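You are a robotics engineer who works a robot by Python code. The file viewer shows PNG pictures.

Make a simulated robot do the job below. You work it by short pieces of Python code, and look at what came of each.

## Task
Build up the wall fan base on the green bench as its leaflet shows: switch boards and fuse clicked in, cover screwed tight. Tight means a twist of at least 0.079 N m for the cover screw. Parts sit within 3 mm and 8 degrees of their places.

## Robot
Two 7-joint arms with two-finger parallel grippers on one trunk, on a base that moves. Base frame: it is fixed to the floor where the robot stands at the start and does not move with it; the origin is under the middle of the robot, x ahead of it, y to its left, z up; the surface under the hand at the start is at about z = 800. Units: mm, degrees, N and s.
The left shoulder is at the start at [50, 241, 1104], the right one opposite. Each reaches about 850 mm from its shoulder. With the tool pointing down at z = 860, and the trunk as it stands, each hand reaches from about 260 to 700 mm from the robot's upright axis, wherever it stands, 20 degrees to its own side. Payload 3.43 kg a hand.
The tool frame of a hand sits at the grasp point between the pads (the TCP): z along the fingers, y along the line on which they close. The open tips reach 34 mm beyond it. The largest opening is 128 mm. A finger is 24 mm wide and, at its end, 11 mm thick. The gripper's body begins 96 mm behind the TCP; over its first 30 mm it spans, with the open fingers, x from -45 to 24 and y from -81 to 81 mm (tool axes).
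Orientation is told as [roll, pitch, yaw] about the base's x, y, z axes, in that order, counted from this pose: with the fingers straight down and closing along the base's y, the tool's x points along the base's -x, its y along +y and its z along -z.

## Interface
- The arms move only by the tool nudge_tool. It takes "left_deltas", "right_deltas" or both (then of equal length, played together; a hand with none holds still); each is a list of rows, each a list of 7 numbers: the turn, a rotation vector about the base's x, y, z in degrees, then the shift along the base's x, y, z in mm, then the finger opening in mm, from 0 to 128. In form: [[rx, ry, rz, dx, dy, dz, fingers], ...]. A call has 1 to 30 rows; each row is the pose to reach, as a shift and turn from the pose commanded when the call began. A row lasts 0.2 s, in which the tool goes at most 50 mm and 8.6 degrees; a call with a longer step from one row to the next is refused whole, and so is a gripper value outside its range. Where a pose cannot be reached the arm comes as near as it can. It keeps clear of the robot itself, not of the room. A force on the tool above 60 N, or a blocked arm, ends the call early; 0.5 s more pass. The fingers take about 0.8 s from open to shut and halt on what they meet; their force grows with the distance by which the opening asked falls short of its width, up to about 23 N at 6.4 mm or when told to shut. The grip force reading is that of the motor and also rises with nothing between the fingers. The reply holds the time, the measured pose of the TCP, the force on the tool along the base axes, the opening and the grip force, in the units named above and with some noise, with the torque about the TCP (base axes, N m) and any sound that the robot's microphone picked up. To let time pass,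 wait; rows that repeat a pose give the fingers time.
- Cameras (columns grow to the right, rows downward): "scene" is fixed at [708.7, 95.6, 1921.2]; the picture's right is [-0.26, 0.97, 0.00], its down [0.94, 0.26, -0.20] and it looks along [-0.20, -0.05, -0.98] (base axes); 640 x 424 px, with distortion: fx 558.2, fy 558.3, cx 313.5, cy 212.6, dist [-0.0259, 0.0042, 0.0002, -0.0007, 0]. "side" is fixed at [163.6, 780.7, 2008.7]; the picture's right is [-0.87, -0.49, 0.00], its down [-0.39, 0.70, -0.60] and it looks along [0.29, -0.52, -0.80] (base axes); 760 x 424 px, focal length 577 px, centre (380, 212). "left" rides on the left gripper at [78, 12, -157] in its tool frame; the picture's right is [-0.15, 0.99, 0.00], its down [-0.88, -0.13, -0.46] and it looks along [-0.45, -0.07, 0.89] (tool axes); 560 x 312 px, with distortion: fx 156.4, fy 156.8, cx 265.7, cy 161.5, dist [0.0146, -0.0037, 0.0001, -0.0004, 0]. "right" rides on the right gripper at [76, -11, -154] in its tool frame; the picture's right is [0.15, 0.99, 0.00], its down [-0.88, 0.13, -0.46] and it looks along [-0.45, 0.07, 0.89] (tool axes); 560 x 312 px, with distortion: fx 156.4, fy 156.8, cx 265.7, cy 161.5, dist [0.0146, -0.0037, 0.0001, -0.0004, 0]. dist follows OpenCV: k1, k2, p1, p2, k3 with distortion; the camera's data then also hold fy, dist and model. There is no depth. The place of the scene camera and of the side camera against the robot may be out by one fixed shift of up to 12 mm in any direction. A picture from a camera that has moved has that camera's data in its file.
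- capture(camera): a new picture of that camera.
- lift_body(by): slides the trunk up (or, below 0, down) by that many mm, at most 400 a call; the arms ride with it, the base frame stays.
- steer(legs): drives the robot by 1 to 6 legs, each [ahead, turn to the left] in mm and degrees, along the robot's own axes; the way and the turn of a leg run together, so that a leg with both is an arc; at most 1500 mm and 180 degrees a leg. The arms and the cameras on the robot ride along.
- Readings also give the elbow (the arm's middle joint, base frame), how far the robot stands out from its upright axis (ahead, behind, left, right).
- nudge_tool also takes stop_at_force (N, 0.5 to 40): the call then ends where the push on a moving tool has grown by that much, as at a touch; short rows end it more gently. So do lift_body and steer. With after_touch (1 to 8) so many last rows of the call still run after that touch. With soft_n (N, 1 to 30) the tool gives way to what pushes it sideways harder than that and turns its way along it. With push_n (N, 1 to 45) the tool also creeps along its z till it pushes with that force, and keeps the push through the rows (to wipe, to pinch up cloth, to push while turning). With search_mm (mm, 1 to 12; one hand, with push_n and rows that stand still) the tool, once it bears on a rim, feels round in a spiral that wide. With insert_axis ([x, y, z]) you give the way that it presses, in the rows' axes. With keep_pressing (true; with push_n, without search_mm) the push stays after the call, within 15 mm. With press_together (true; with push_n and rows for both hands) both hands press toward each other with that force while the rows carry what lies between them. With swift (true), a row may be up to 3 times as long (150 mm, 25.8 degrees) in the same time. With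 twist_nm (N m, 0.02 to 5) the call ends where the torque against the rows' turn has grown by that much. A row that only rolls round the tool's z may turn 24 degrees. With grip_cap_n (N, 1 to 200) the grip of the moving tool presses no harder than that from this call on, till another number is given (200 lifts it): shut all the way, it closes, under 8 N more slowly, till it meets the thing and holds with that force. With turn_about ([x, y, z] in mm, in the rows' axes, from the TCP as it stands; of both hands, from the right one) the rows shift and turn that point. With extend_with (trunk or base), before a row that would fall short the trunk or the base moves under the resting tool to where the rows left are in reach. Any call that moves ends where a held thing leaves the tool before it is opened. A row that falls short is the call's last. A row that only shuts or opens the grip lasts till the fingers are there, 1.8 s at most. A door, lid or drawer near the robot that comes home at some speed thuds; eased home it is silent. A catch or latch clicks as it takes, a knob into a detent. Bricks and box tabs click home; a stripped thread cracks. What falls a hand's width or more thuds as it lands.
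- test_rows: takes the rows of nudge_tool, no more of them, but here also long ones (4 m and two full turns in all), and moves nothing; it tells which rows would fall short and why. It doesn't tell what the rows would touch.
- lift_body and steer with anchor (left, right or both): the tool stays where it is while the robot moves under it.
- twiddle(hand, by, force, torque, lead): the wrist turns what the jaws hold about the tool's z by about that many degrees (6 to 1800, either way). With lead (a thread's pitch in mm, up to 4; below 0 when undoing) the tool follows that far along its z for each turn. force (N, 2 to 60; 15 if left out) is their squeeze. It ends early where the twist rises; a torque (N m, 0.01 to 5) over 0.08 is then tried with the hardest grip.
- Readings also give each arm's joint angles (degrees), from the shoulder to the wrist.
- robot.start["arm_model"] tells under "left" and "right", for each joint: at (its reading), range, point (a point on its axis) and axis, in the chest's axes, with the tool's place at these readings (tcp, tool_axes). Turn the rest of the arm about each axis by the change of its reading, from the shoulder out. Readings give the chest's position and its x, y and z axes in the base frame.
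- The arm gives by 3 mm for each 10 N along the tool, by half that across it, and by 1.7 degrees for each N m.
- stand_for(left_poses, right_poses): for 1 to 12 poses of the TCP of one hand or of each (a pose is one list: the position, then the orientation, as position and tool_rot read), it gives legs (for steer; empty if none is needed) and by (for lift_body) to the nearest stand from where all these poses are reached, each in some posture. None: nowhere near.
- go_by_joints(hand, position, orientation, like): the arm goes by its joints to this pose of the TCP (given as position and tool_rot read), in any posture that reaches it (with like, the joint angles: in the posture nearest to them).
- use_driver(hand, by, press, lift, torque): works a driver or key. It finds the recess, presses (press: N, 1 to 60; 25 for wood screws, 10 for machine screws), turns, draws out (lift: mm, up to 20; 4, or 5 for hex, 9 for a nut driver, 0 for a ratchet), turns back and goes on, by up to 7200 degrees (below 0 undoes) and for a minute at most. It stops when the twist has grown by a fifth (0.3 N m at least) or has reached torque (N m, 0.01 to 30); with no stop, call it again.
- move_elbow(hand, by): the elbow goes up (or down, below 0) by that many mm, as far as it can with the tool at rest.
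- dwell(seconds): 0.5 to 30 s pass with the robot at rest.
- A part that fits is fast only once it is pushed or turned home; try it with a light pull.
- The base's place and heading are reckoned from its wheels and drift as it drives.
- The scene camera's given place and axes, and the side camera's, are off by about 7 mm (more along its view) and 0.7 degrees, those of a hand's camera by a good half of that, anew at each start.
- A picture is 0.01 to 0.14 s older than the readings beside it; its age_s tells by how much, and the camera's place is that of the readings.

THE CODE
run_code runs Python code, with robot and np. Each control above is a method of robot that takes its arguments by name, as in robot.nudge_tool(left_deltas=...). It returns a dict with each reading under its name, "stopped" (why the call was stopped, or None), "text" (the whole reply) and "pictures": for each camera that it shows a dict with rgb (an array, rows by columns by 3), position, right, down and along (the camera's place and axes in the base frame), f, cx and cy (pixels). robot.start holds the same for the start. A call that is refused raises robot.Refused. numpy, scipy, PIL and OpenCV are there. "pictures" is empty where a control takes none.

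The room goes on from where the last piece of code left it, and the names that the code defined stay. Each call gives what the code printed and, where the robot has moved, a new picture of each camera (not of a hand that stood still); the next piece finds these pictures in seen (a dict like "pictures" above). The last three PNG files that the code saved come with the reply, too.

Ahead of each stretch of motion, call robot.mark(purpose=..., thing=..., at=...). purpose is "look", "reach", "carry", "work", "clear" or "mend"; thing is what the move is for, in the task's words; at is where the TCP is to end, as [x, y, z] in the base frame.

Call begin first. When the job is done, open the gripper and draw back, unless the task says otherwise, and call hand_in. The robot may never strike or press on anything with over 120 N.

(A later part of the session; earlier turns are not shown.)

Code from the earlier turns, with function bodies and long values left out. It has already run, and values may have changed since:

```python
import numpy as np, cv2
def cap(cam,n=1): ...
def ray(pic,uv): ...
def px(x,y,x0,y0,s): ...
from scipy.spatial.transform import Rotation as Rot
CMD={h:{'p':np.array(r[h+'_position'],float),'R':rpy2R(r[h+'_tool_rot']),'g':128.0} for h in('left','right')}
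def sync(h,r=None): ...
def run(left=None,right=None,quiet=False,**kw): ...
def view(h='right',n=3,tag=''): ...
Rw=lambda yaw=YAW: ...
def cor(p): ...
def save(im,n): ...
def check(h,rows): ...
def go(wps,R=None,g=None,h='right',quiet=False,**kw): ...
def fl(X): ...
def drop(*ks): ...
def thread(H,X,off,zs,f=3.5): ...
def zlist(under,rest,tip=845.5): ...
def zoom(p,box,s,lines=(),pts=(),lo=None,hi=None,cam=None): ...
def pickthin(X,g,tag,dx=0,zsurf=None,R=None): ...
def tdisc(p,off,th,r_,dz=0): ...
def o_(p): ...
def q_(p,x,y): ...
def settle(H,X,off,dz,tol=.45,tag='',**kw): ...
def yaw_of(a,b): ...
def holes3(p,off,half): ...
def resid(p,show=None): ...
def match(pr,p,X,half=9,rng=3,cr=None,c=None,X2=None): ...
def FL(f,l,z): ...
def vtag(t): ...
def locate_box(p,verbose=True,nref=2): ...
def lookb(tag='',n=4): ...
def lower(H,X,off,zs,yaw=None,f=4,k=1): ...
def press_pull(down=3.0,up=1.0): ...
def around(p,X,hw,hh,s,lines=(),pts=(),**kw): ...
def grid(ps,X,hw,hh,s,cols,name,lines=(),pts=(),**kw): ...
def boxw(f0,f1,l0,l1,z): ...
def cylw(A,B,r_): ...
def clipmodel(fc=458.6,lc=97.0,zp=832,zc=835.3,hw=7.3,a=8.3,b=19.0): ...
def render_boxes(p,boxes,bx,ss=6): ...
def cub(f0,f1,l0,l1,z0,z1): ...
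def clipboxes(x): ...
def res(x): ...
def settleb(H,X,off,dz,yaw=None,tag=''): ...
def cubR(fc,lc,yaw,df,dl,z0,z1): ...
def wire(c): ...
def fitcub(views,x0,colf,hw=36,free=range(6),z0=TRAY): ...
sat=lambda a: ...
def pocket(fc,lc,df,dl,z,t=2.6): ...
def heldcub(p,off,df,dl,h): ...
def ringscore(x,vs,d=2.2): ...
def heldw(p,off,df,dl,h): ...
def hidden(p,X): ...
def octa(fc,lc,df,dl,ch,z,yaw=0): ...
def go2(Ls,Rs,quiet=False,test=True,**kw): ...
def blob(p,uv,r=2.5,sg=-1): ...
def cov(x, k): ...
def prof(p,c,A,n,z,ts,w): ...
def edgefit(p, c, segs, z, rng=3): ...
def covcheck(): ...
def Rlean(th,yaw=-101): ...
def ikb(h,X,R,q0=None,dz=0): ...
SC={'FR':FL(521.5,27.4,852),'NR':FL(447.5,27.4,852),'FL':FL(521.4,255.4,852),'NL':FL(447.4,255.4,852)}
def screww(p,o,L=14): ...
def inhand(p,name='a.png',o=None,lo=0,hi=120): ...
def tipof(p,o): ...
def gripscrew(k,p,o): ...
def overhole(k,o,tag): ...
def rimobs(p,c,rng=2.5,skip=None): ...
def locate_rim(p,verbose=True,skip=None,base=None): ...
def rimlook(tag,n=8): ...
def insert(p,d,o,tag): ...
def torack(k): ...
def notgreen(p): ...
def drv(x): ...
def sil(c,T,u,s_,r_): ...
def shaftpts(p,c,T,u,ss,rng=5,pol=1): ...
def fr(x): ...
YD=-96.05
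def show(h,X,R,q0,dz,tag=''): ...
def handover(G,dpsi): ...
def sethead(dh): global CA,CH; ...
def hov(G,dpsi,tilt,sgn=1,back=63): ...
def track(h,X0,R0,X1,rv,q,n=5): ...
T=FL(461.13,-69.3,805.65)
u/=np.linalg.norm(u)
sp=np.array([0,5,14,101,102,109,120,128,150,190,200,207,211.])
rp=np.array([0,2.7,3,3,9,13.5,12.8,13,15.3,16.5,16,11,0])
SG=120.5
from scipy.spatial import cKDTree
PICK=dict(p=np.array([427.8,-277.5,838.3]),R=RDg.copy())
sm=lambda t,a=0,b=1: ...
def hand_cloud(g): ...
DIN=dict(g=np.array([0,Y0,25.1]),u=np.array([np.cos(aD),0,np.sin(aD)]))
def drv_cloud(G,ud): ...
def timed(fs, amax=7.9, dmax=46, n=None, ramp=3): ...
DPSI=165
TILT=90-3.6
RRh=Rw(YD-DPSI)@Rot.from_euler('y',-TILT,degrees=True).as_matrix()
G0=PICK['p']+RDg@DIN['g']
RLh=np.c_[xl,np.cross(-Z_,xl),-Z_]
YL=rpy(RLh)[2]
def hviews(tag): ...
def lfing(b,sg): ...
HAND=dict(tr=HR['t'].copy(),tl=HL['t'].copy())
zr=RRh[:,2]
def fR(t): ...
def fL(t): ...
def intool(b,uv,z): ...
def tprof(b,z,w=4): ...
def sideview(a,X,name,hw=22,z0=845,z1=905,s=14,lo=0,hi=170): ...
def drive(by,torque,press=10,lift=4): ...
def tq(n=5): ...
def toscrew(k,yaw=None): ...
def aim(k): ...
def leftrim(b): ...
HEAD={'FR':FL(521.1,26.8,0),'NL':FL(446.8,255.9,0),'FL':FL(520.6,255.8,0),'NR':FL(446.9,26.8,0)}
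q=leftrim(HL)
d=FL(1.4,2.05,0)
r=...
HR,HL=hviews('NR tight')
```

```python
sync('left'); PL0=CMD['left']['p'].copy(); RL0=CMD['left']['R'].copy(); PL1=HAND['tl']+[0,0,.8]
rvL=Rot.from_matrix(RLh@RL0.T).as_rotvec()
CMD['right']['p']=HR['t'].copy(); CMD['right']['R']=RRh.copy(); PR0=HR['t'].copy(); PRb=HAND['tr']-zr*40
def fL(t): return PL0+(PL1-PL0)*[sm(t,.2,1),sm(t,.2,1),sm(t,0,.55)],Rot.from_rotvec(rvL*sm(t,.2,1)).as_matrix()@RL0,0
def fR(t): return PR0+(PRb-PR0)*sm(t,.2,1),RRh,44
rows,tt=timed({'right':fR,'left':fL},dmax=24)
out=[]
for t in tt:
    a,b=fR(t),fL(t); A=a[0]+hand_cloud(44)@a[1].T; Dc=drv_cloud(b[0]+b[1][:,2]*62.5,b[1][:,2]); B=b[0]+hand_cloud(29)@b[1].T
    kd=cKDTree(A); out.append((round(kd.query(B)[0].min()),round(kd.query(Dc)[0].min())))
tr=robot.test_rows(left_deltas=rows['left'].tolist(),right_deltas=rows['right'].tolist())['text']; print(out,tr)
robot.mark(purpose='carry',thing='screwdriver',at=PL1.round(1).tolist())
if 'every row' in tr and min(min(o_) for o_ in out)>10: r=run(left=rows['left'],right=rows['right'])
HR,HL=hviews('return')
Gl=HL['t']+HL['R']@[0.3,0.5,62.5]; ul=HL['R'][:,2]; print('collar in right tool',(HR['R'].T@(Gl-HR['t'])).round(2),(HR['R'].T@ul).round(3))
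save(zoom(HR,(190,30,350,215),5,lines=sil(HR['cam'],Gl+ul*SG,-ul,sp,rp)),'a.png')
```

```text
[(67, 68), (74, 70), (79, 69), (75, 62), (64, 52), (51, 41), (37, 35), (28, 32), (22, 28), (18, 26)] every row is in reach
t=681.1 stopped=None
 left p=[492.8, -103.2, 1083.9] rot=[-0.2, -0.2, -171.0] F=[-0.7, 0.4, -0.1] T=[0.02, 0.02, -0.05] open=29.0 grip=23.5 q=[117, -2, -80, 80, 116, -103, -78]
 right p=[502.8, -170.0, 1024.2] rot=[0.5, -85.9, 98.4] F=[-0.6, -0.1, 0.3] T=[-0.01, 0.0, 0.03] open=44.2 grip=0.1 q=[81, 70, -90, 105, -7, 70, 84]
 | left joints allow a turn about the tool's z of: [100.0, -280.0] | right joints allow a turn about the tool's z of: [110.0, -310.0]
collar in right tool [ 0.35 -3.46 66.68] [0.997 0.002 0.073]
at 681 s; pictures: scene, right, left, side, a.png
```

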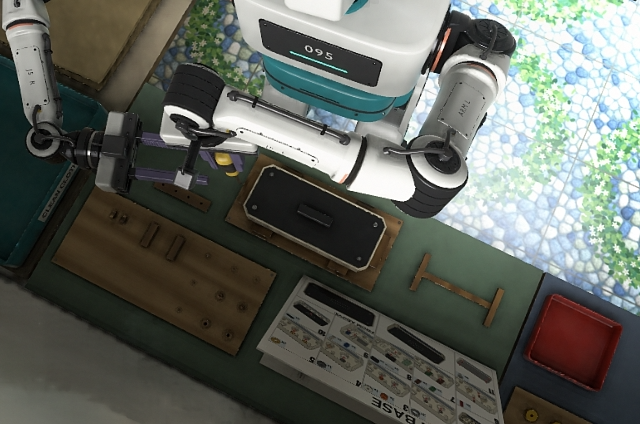

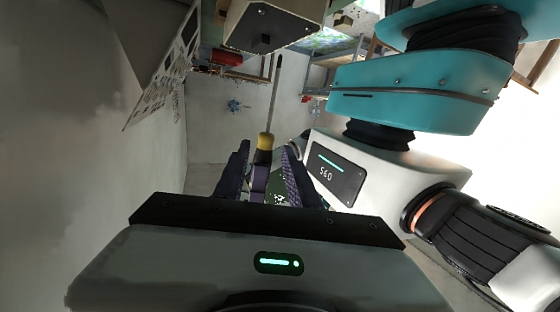

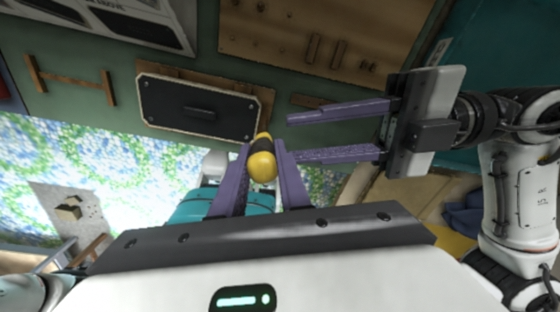

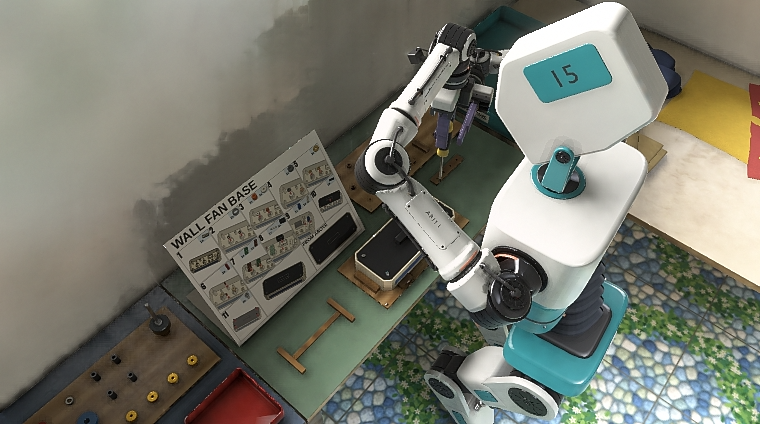

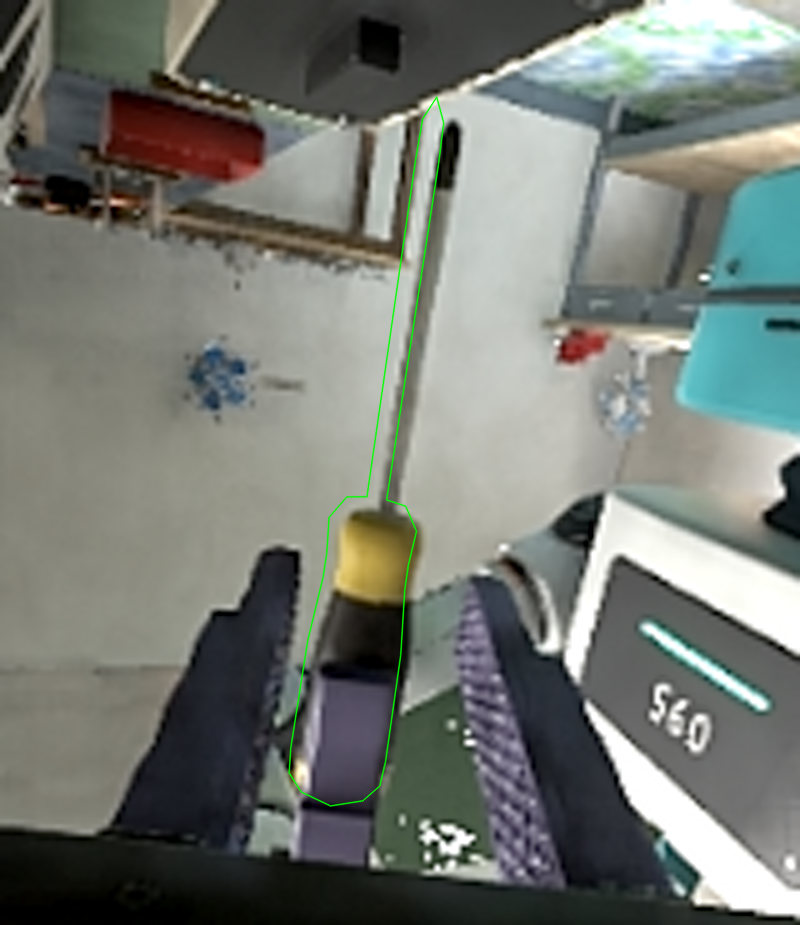

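```python
def inR(uv,z):
    v=HR['R'].T@ray(HR['cam'],np.array(uv,float)); c=HR['R'].T@(HR['cam']['position']-HR['t']); return c+v*(z-c[2])/v[2]
a_=inR(px(388,513,190,30,5),66.7+19*.073); b_=inR(px(453,122,190,30,5),66.7+120*.073); print(a_.round(1),b_.round(1),np.linalg.norm(b_-a_))
ud=(b_-a_)/np.linalg.norm(b_-a_); gd=a_-ud*(SG-101); print(gd.round(2),ud.round(3))
d=HR['R']@(gd-DIN['g']); print(fl(d))
robot.mark(purpose='reach',thing='screwdriver',at=(HR['t']+d).round(1).tolist())
dl_=d-zr*(d@zr)
r=run(right=[[0,0,0,*(dl_*a+zr*(d@zr)*b),g] for a,b,g in((.5,.12,44),(1,.4,44),(1,.72,42),(1,.93,40),(1,1,38))])
HR,HL=hviews('return around')
Gn=HR['t']+HR['R']@DIN['g']; un=HR['R']@DIN['u']; Tn=Gn+un*SG
save(zoom(HR,(190,10,350,215),5,lines=sil(HR['cam'],Tn,-un,sp,rp)),'a.png')
save(zoom(HL,(200,90,330,210),8,lines=sil(HL['cam'],Tn,-un,sp,rp)),'b.png')
```

```text
[15.8  0.6 68.1] [116.1   1.8  75.5] 100.54587939035756
[-3.61  0.39 66.66] [0.997 0.012 0.073]
[-14.00157743  39.28775385   0.66347123]
t=682.6 stopped=None
 right p=[495.5, -129.0, 1024.5] rot=[1.3, -86.0, 97.7] F=[0.2, -0.8, -0.5] T=[0.01, 0.01, -0.01] open=38.0 grip=0.0 q=[80, 67, -89, 110, -7, 62, 85]
 | right joints allow a turn about the tool's z of: [110.0, -310.0]
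at 683 s; pictures: scene, right, side, a.png, b.png
```

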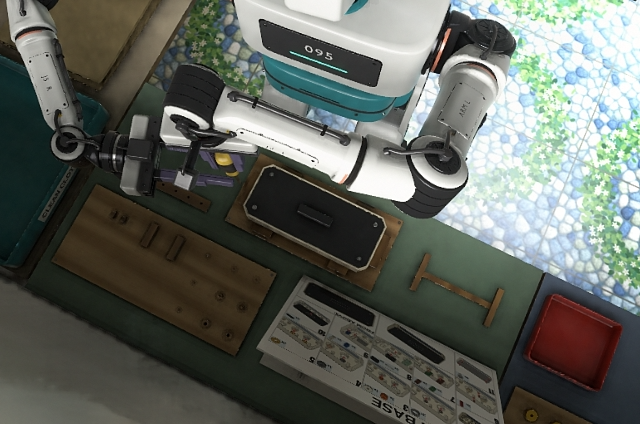

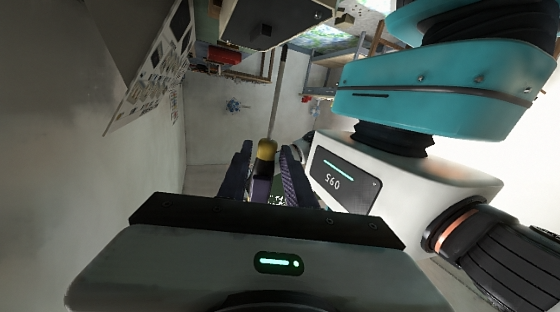

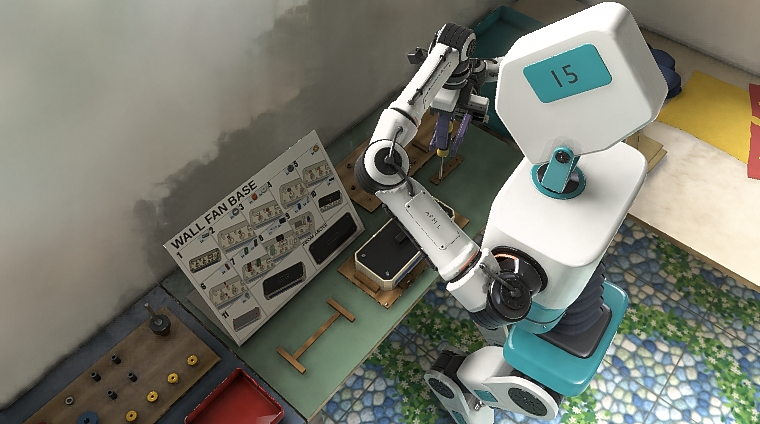

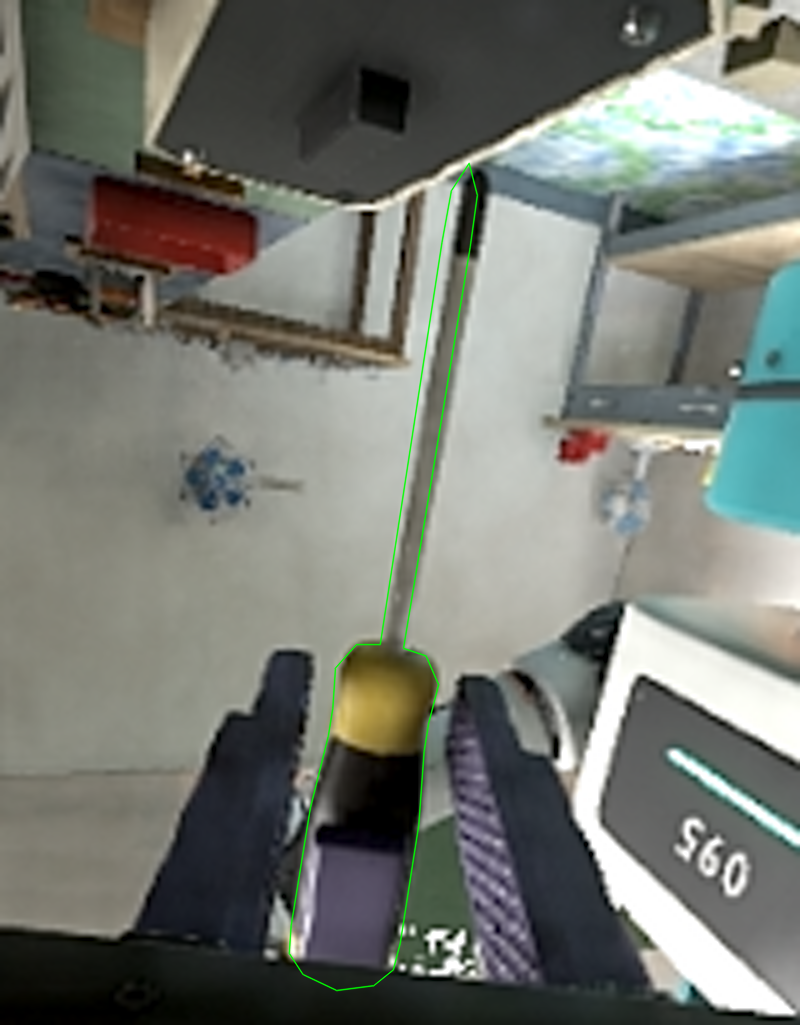

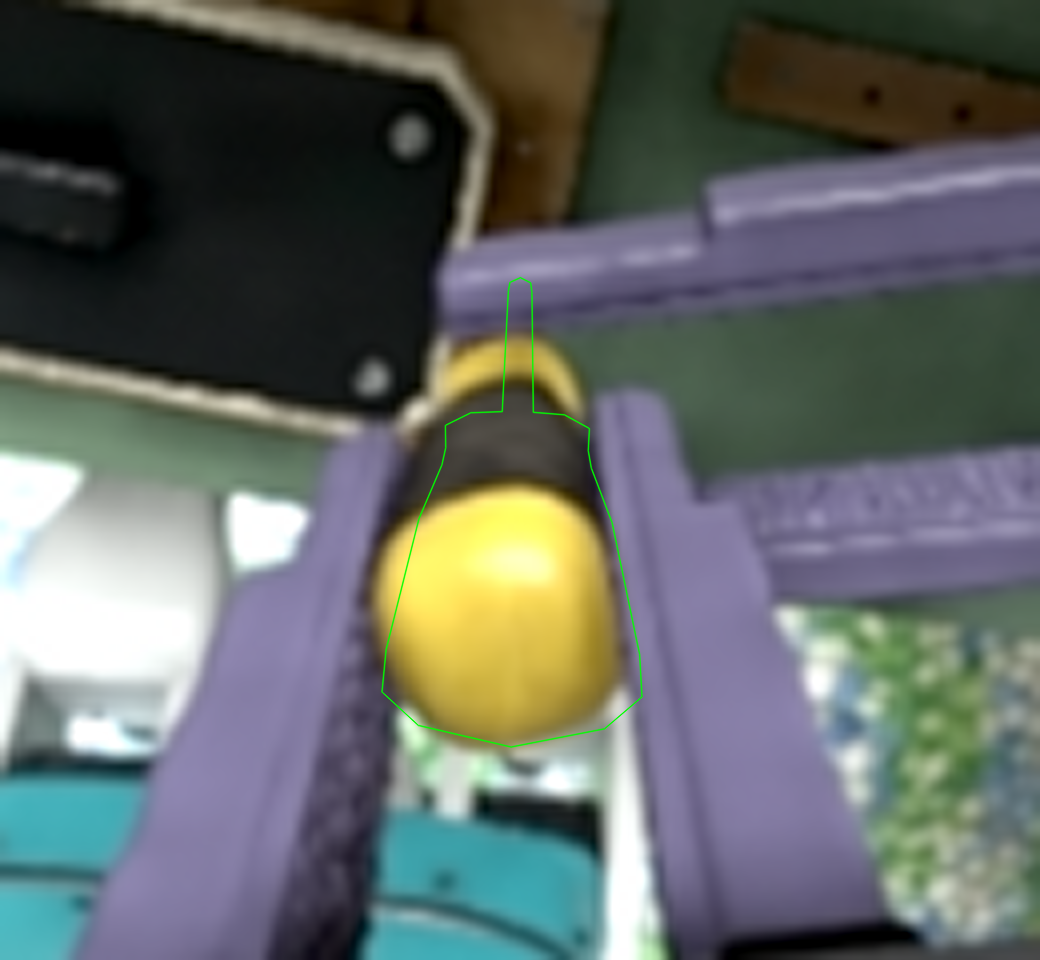

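```python
d=HR['R']@[0,0.5,0]
r=run(right=[[0,0,0,*d,33],[0,0,0,*d,0],[0,0,0,*d,0],[0,0,0,*d,0]])
assert 25<r['right_opening']<30 and r['right_grasp_force']>18
robot.mark(purpose='clear',thing='screwdriver',at=(CMD['left']['p']+[0,0,88]).round(1).tolist())
r=run(left=[[0,0,0,0,0,z,g] for z,g in((0,38),(0,46),(0,50),(12,50),(38,50),(68,50),(88,50))])
HR,HL=hviews('right holds')
Gn=HR['t']+HR['R']@DIN['g']; un=HR['R']@DIN['u']; Tn=Gn+un*SG
save(zoom(HR,(190,10,350,215),5,lines=sil(HR['cam'],Tn,-un,sp,rp)),'a.png')
save(zoom(HL,(200,90,330,210),8,lines=sil(HL['cam'],Tn,-un,sp,rp)),'b.png')
```

```text
t=683.9 stopped=None
 right p=[495.4, -129.0, 1024.4] rot=[2.8, -85.8, 96.0] F=[-1.0, -0.6, 0.0] T=[-0.02, 0.07, -0.01] open=27.4 grip=23.0 q=[80, 67, -89, 110, -7, 62, 85]
 | left_mean force: [0.36, 0.17, -0.94] | right_mean force: [-0.25, 0.05, 0.1] | right joints allow a turn about the tool's z of: [110.0, -310.0]
t=686.4 stopped=None
 left p=[491.4, -101.6, 1171.6] rot=[-0.1, -0.1, -171.0] F=[-0.7, 0.4, -0.2] T=[-0.02, -0.01, -0.01] open=50.2 grip=0.2 q=[130, -5, -81, 65, 126, -109, -86]
 | left joints allow a turn about the tool's z of: [90.0, -280.0]
at 686 s; pictures: scene, right, left, side, a.png, b.png
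```

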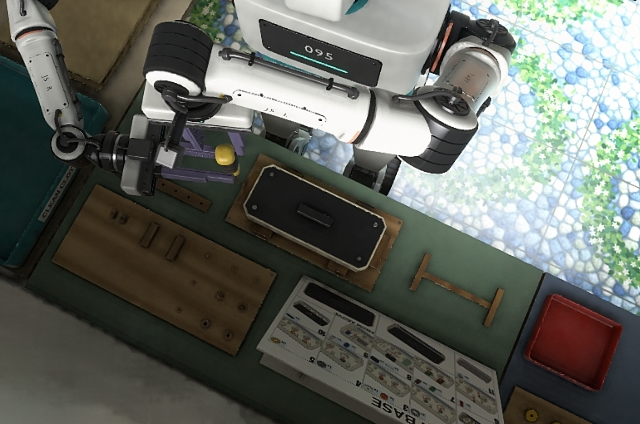

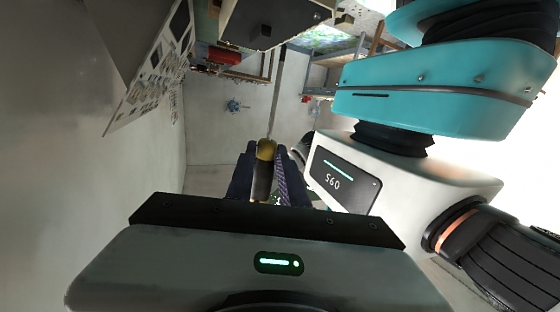

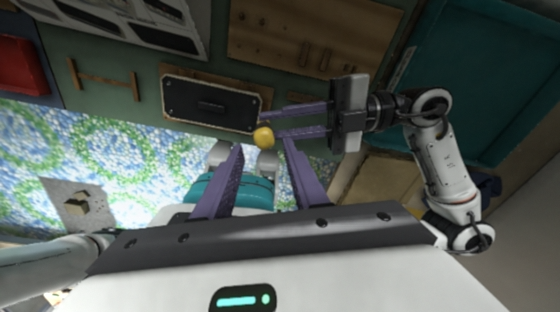

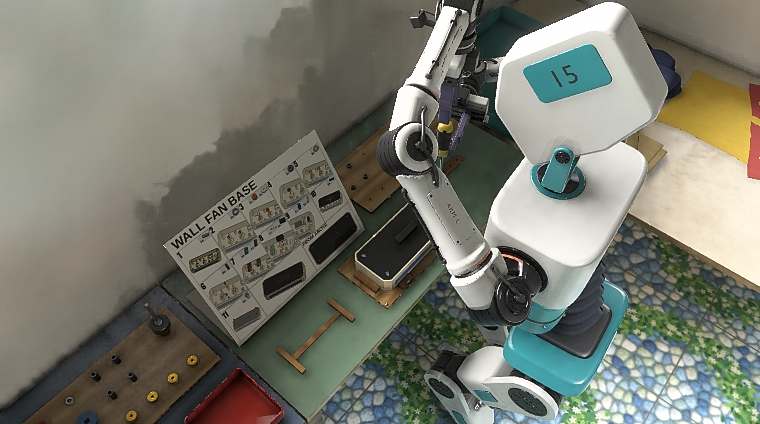

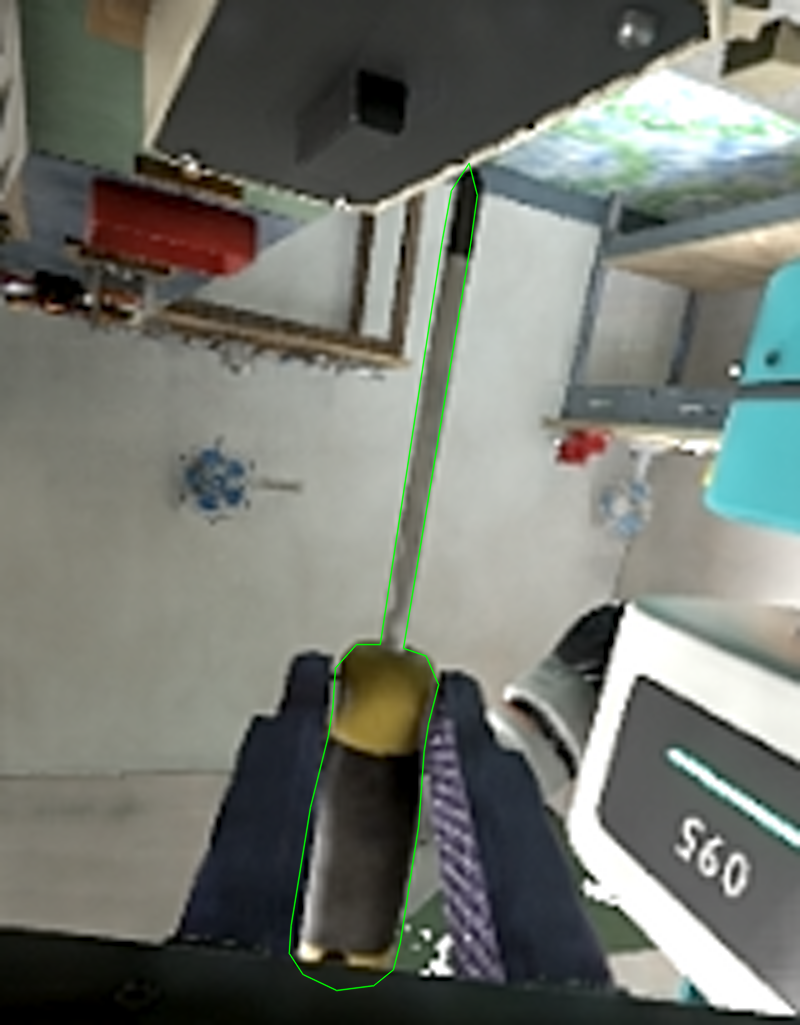

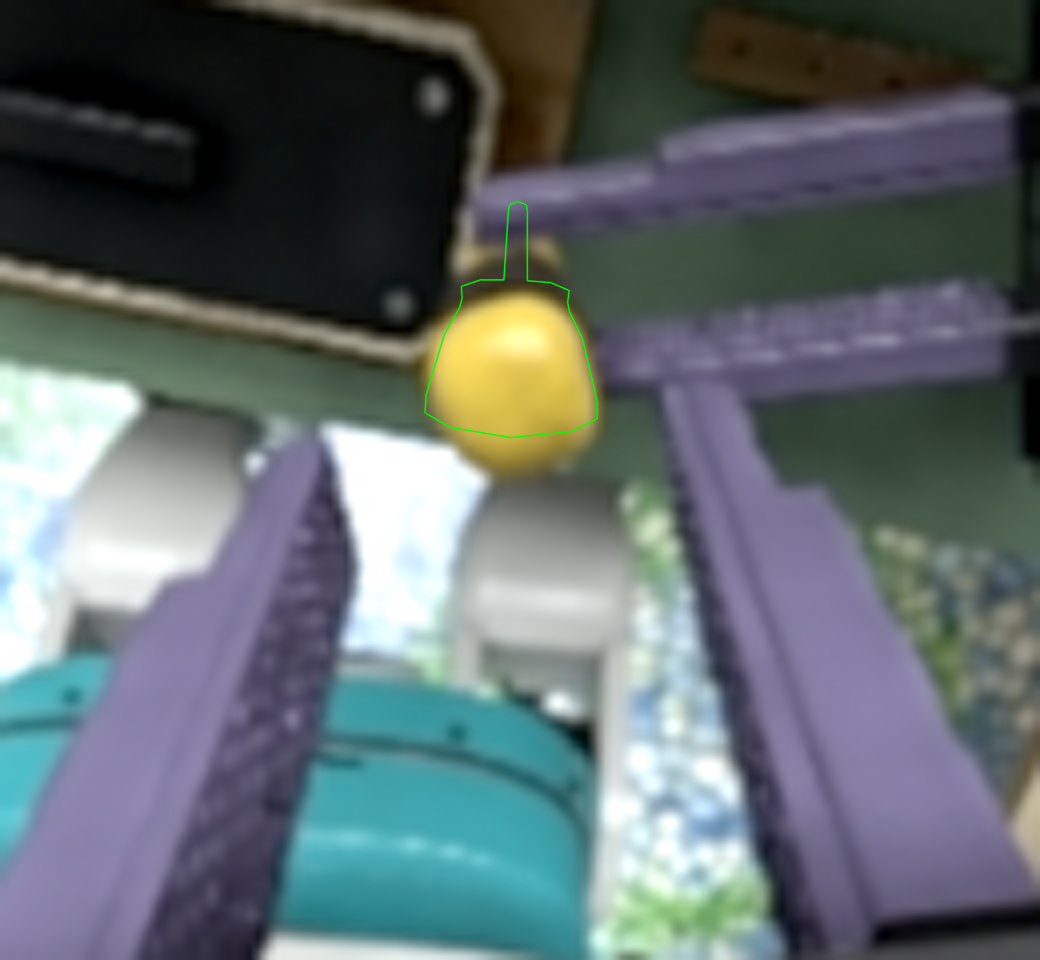

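```python
CMD['right']['p']=HR['t'].copy(); CMD['right']['R']=RRh.copy()
GH2=HR['t']+RRh@DIN['g']; G0b=G0+[0,0,12]
def fR(s_):
    t=1-s_
    R=Rw(YD-DPSI*np.interp(t,[0,.04,.12,.85,1],[0,0,.05,.93,1]))@Rot.from_euler('y',-TILT*np.interp(t,[0,.25,.4,1],[0,0,.1,1]),degrees=True).as_matrix()
    G=G0b+(GH2-G0b)*[sm(t,.08,.9),sm(t,.08,.9),np.interp(t,[0,.1,.3,.7,1],[0,.25,.58,.93,1])]
    return G-R@DIN['g'],R,0
PLa=CMD['left']['p'].copy(); PLz=FL(490,400,1060)
def fL(s_): return PLa+(PLz-PLa)*[sm(s_,0,.6),sm(s_,0,.6),sm(s_,.25,.75)],Rw(YL+(-130-YL)*sm(s_,.05,.65)),50
rows,tt=timed({'right':fR,'left':fL}); cl=(check('right',rows['right']),check('left',rows['left']))
out=[]
for t in tt:
    a,b=fR(t),fL(t); A=a[0]+hand_cloud(27)@a[1].T; Dc=drv_cloud(a[0]+a[1]@DIN['g'],a[1]@DIN['u']); B=b[0]+hand_cloud(b[2])@b[1].T
    kd=cKDTree(B); out.append((round(kd.query(A)[0].min()),round(kd.query(Dc)[0].min()),round(min(A[:,2].min(),Dc[:,2].min()))))
tr=robot.test_rows(left_deltas=rows['left'].tolist(),right_deltas=rows['right'].tolist())['text']; print(len(tt),cl,np.min(out,0),tr)
assert 'every row' in tr and min(cl)>20 and np.min(out,0)[1]>20
robot.mark(purpose='carry',thing='screwdriver',at=PICK['p'].round(1).tolist())
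r=run(left=rows['left'],right=rows['right'])
if not r['stopped']:
    r=run(right=[[0,0,0,0,0,-z,0] for z in(3,6,8,10,11.5,13,14.5,16,17.5)],stop_at_force=3)
D3=view(n=6,tag='driver down'); D3['cam']=cor(D3)
save(zoom(D3,(190,10,350,215),5,lines=sil(D3['cam'],T,u,sp,rp)),'a.png')
```

```text
29 (np.float64(165.2), np.float64(166.6)) [ 96  33 812] every row is in reach
t=692.6 stopped=None
 left p=[556.9, 298.0, 1059.4] rot=[-0.1, -0.1, -129.8] F=[1.4, 0.5, 0.0] T=[0.02, -0.03, -0.01] open=50.2 grip=0.1 q=[134, 65, -106, 108, 115, -107, -80]
 right p=[425.4, -279.7, 849.2] rot=[0.0, 0.7, -96.1] F=[-0.8, -1.2, -0.5] T=[-0.02, 0.02, 0.0] open=27.1 grip=23.4 q=[89, 72, -92, 138, -93, 88, -24]
 | left joints allow a turn about the tool's z of: [90.0, -260.0] | right joints allow a turn about the tool's z of: [190.0, -140.0]
t=694.3 stopped=stopped in row 6 (right hand): the force on the tool changed by as much as was asked; the commanded pose now lies on the row's line, as far along as the tool got
 right p=[426.5, -279.3, 840.2] rot=[0.0, 0.7, -96.1] F=[-1.1, -0.4, 0.6] T=[0.0, -0.02, -0.01] open=27.1 grip=22.4 q=[87, 72, -93, 138, -95, 86, -23]
 | right joints allow a turn about the tool's z of: [190.0, -140.0] | stopped in row 6 (right hand): the force on the tool changed by as much as was asked; the commanded pose now lies on the row's line, as far along as the tool got
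at 694 s; pictures: scene, right, left, side, a.png
```

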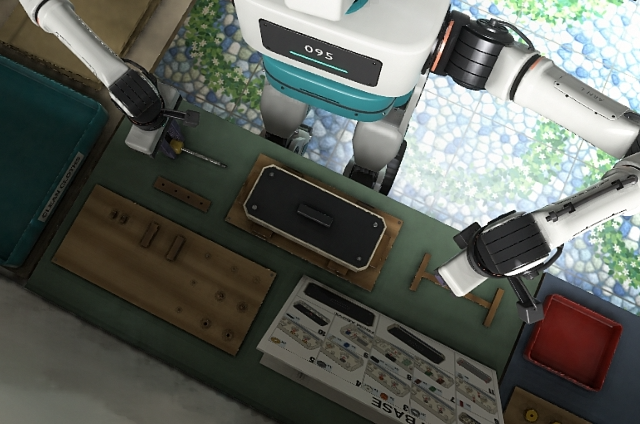

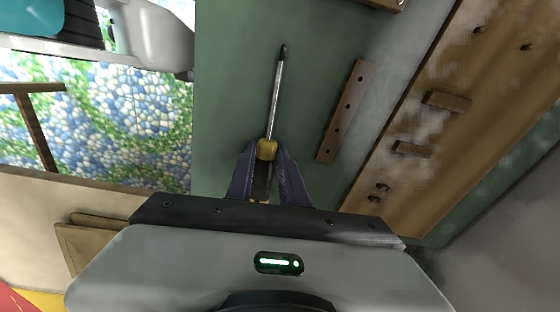

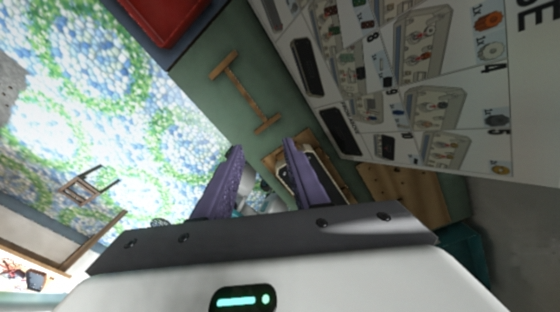

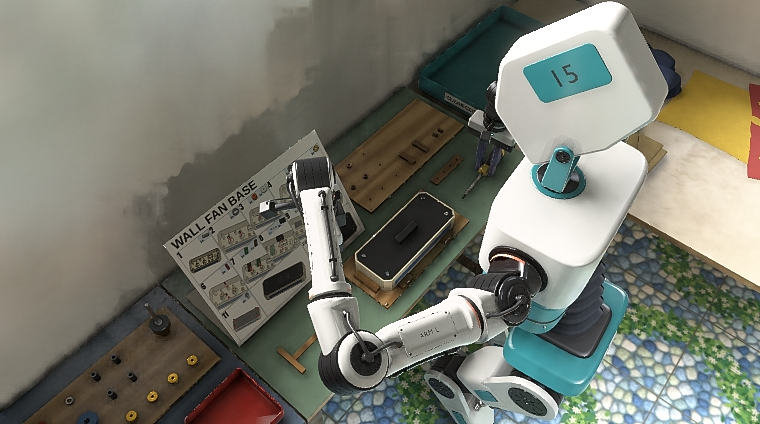

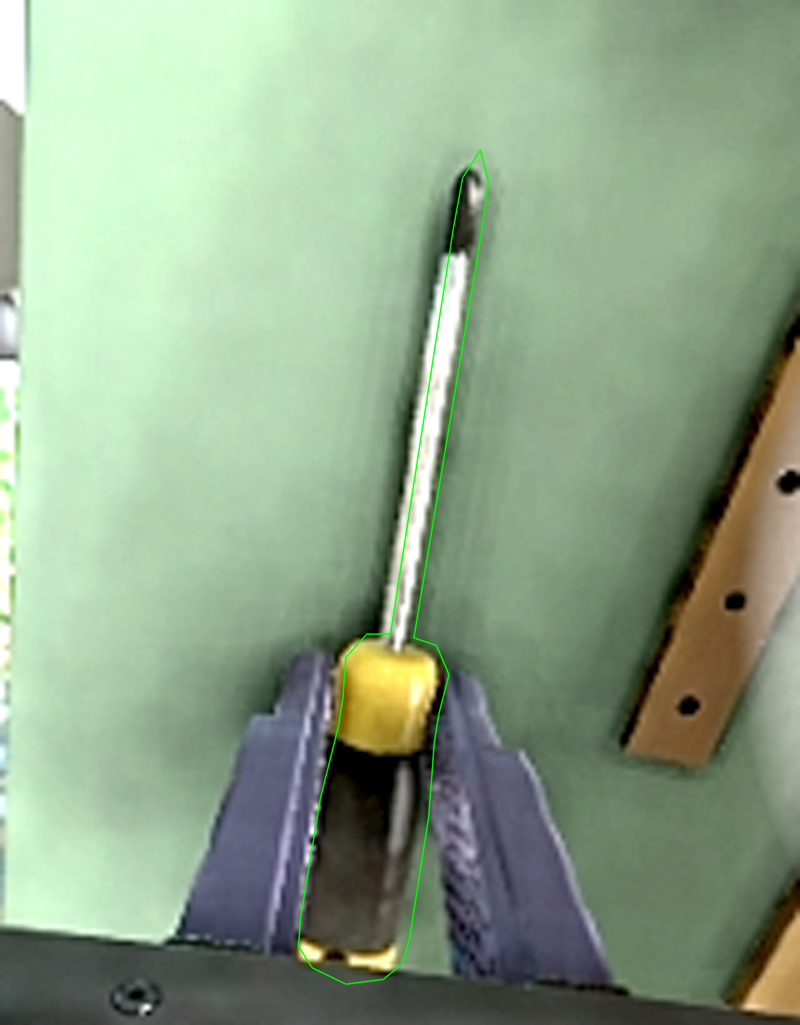

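```python
robot.mark(purpose='clear',thing='screwdriver',at=(CMD['right']['p']+FL(20,0,130)).round(1).tolist())
run(right=[[0,0,0,0,0,0,g] for g in(32,38,46)],quiet=True)
t=CMD['right']['p']; go([t+[0,0,60],t+FL(20,0,130)],g=50,v=200)
FR_=view(n=8,tag='final R'); FR_['cam']=cor(FR_)
sc=cap('scene',8); sd=cap('side',8)
save(zoom(sc,(40,90,620,390),2,cam=sc,lo=0,hi=190),'a.png')
save(zoom(FR_,(170,0,400,200),5,lines=sil(FR_['cam'],T,u,sp,rp)),'b.png')
save(zoom(sd,(320,160,500,320),6,cam=sd,lo=0,hi=200),'c.png')
```

```text
rows 5 leaflet clearance 268.2
t=697.5 stopped=None
 right p=[446.2, -281.8, 969.4] rot=[0.0, 0.7, -96.1] F=[-0.5, -0.1, 0.3] T=[0.0, -0.01, -0.01] open=50.2 grip=0.1 q=[101, 67, -79, 130, -73, 103, -25]
 | right joints allow a turn about the tool's z of: [200.0, -150.0]
at 698 s; pictures: scene, right, side, a.png, b.png, c.png
```

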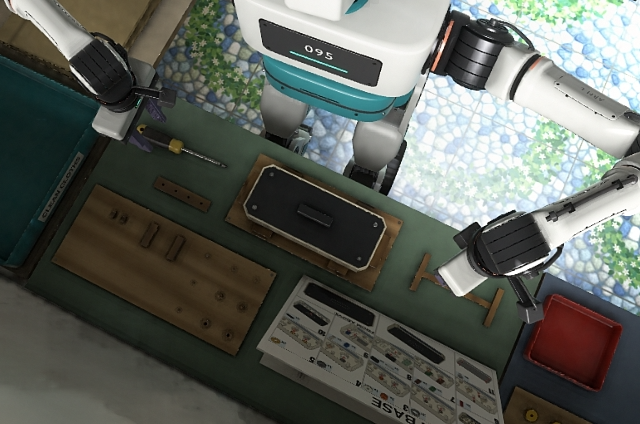

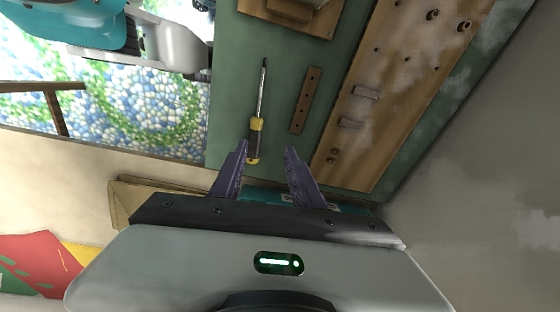

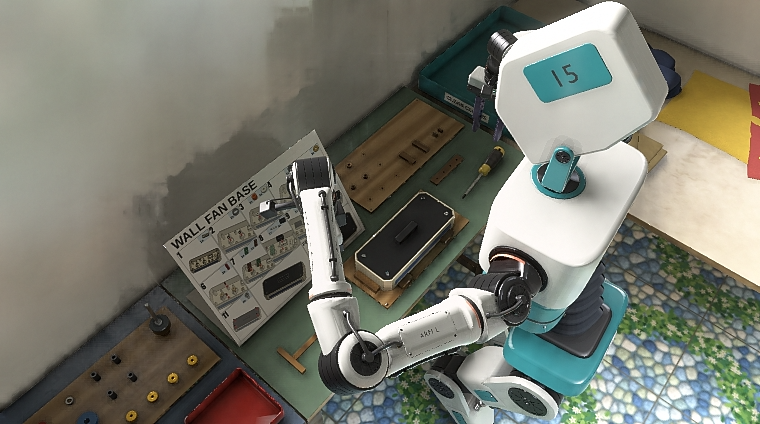

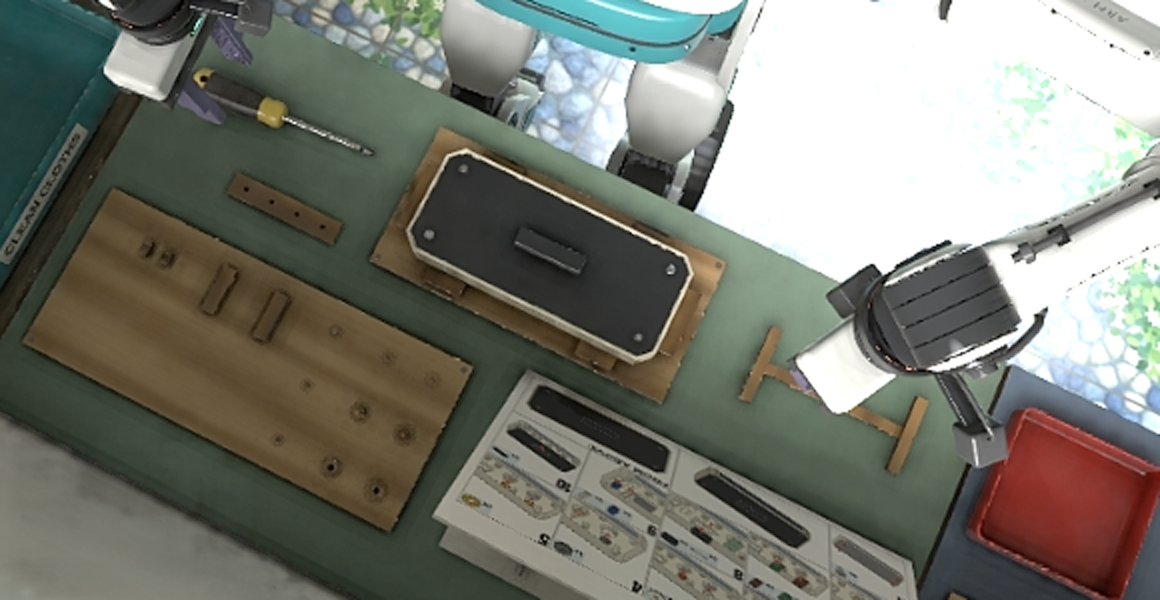

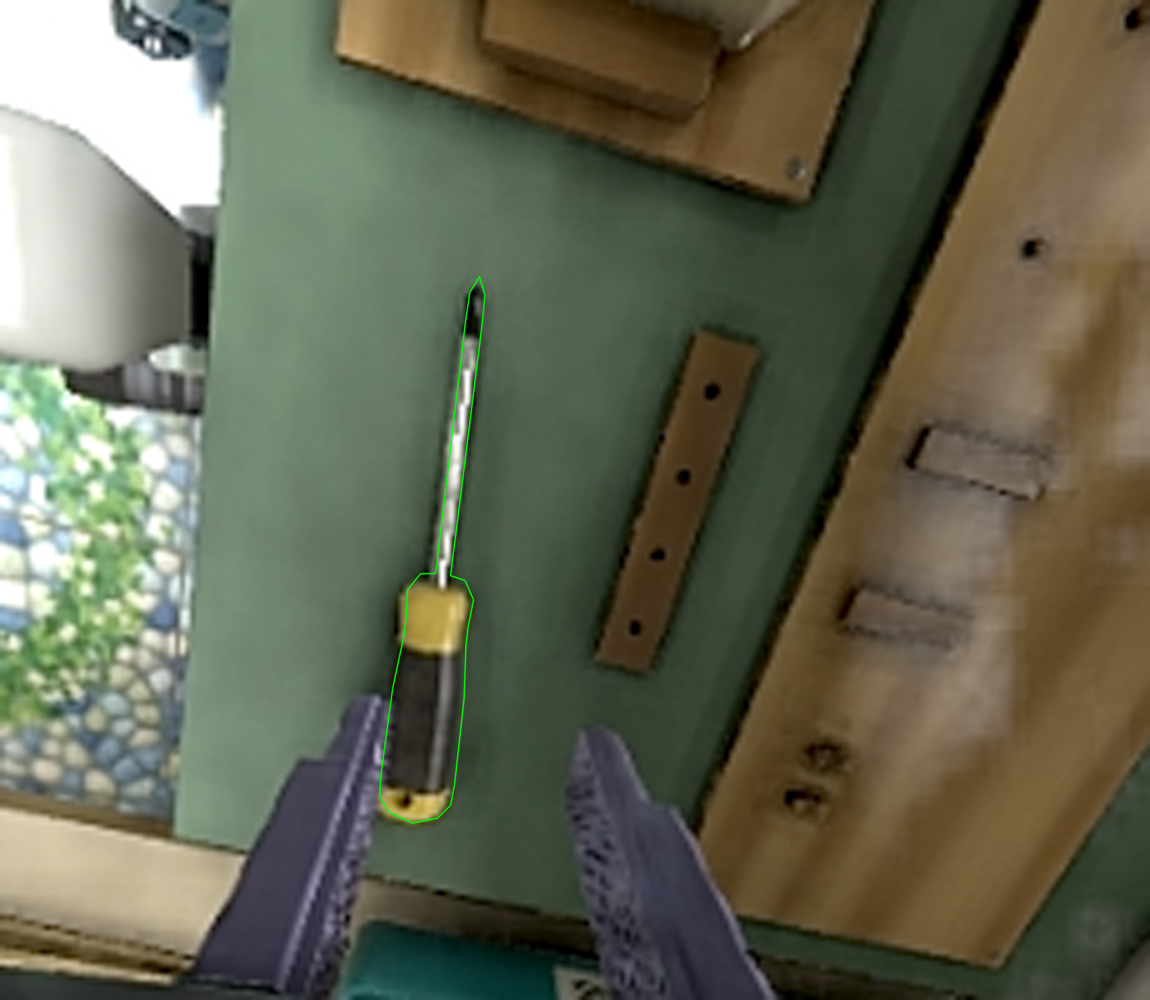

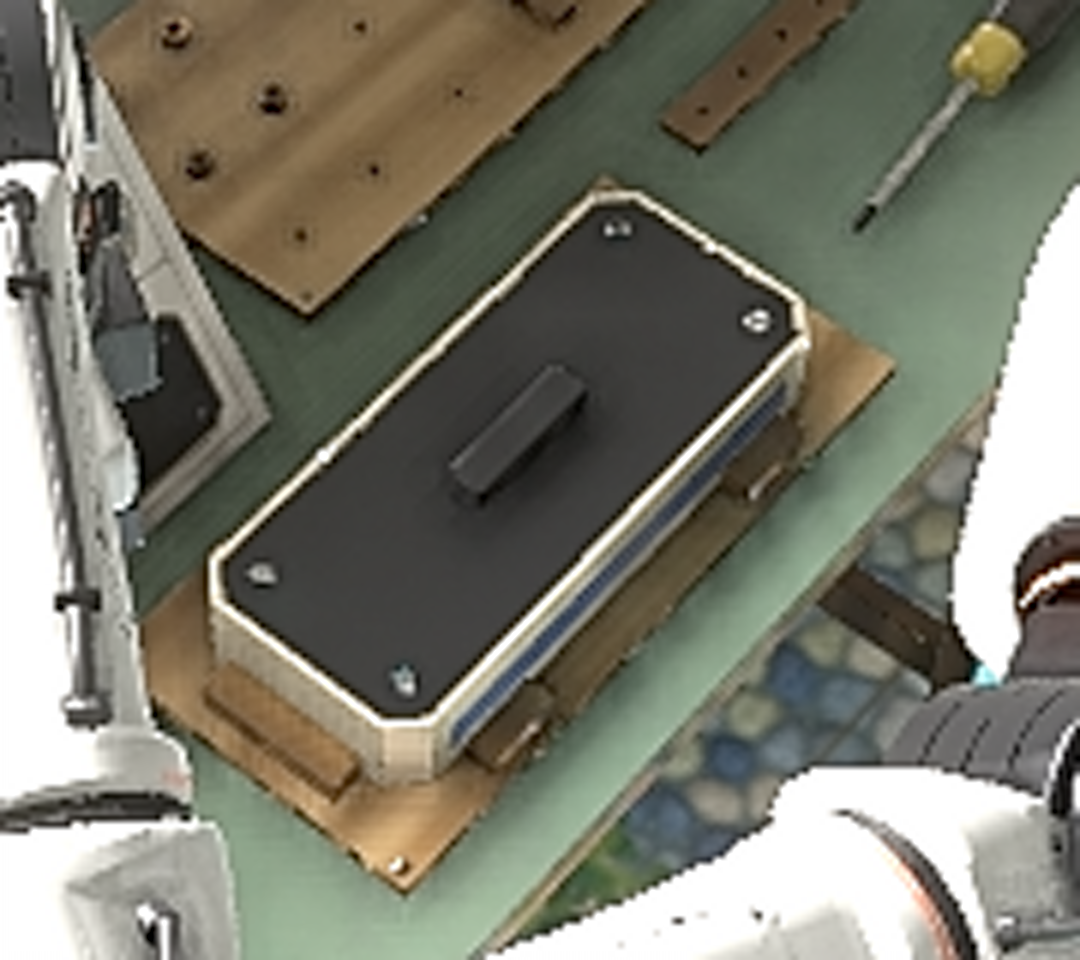

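Request:
hand_in()

```text
Handed in.
```

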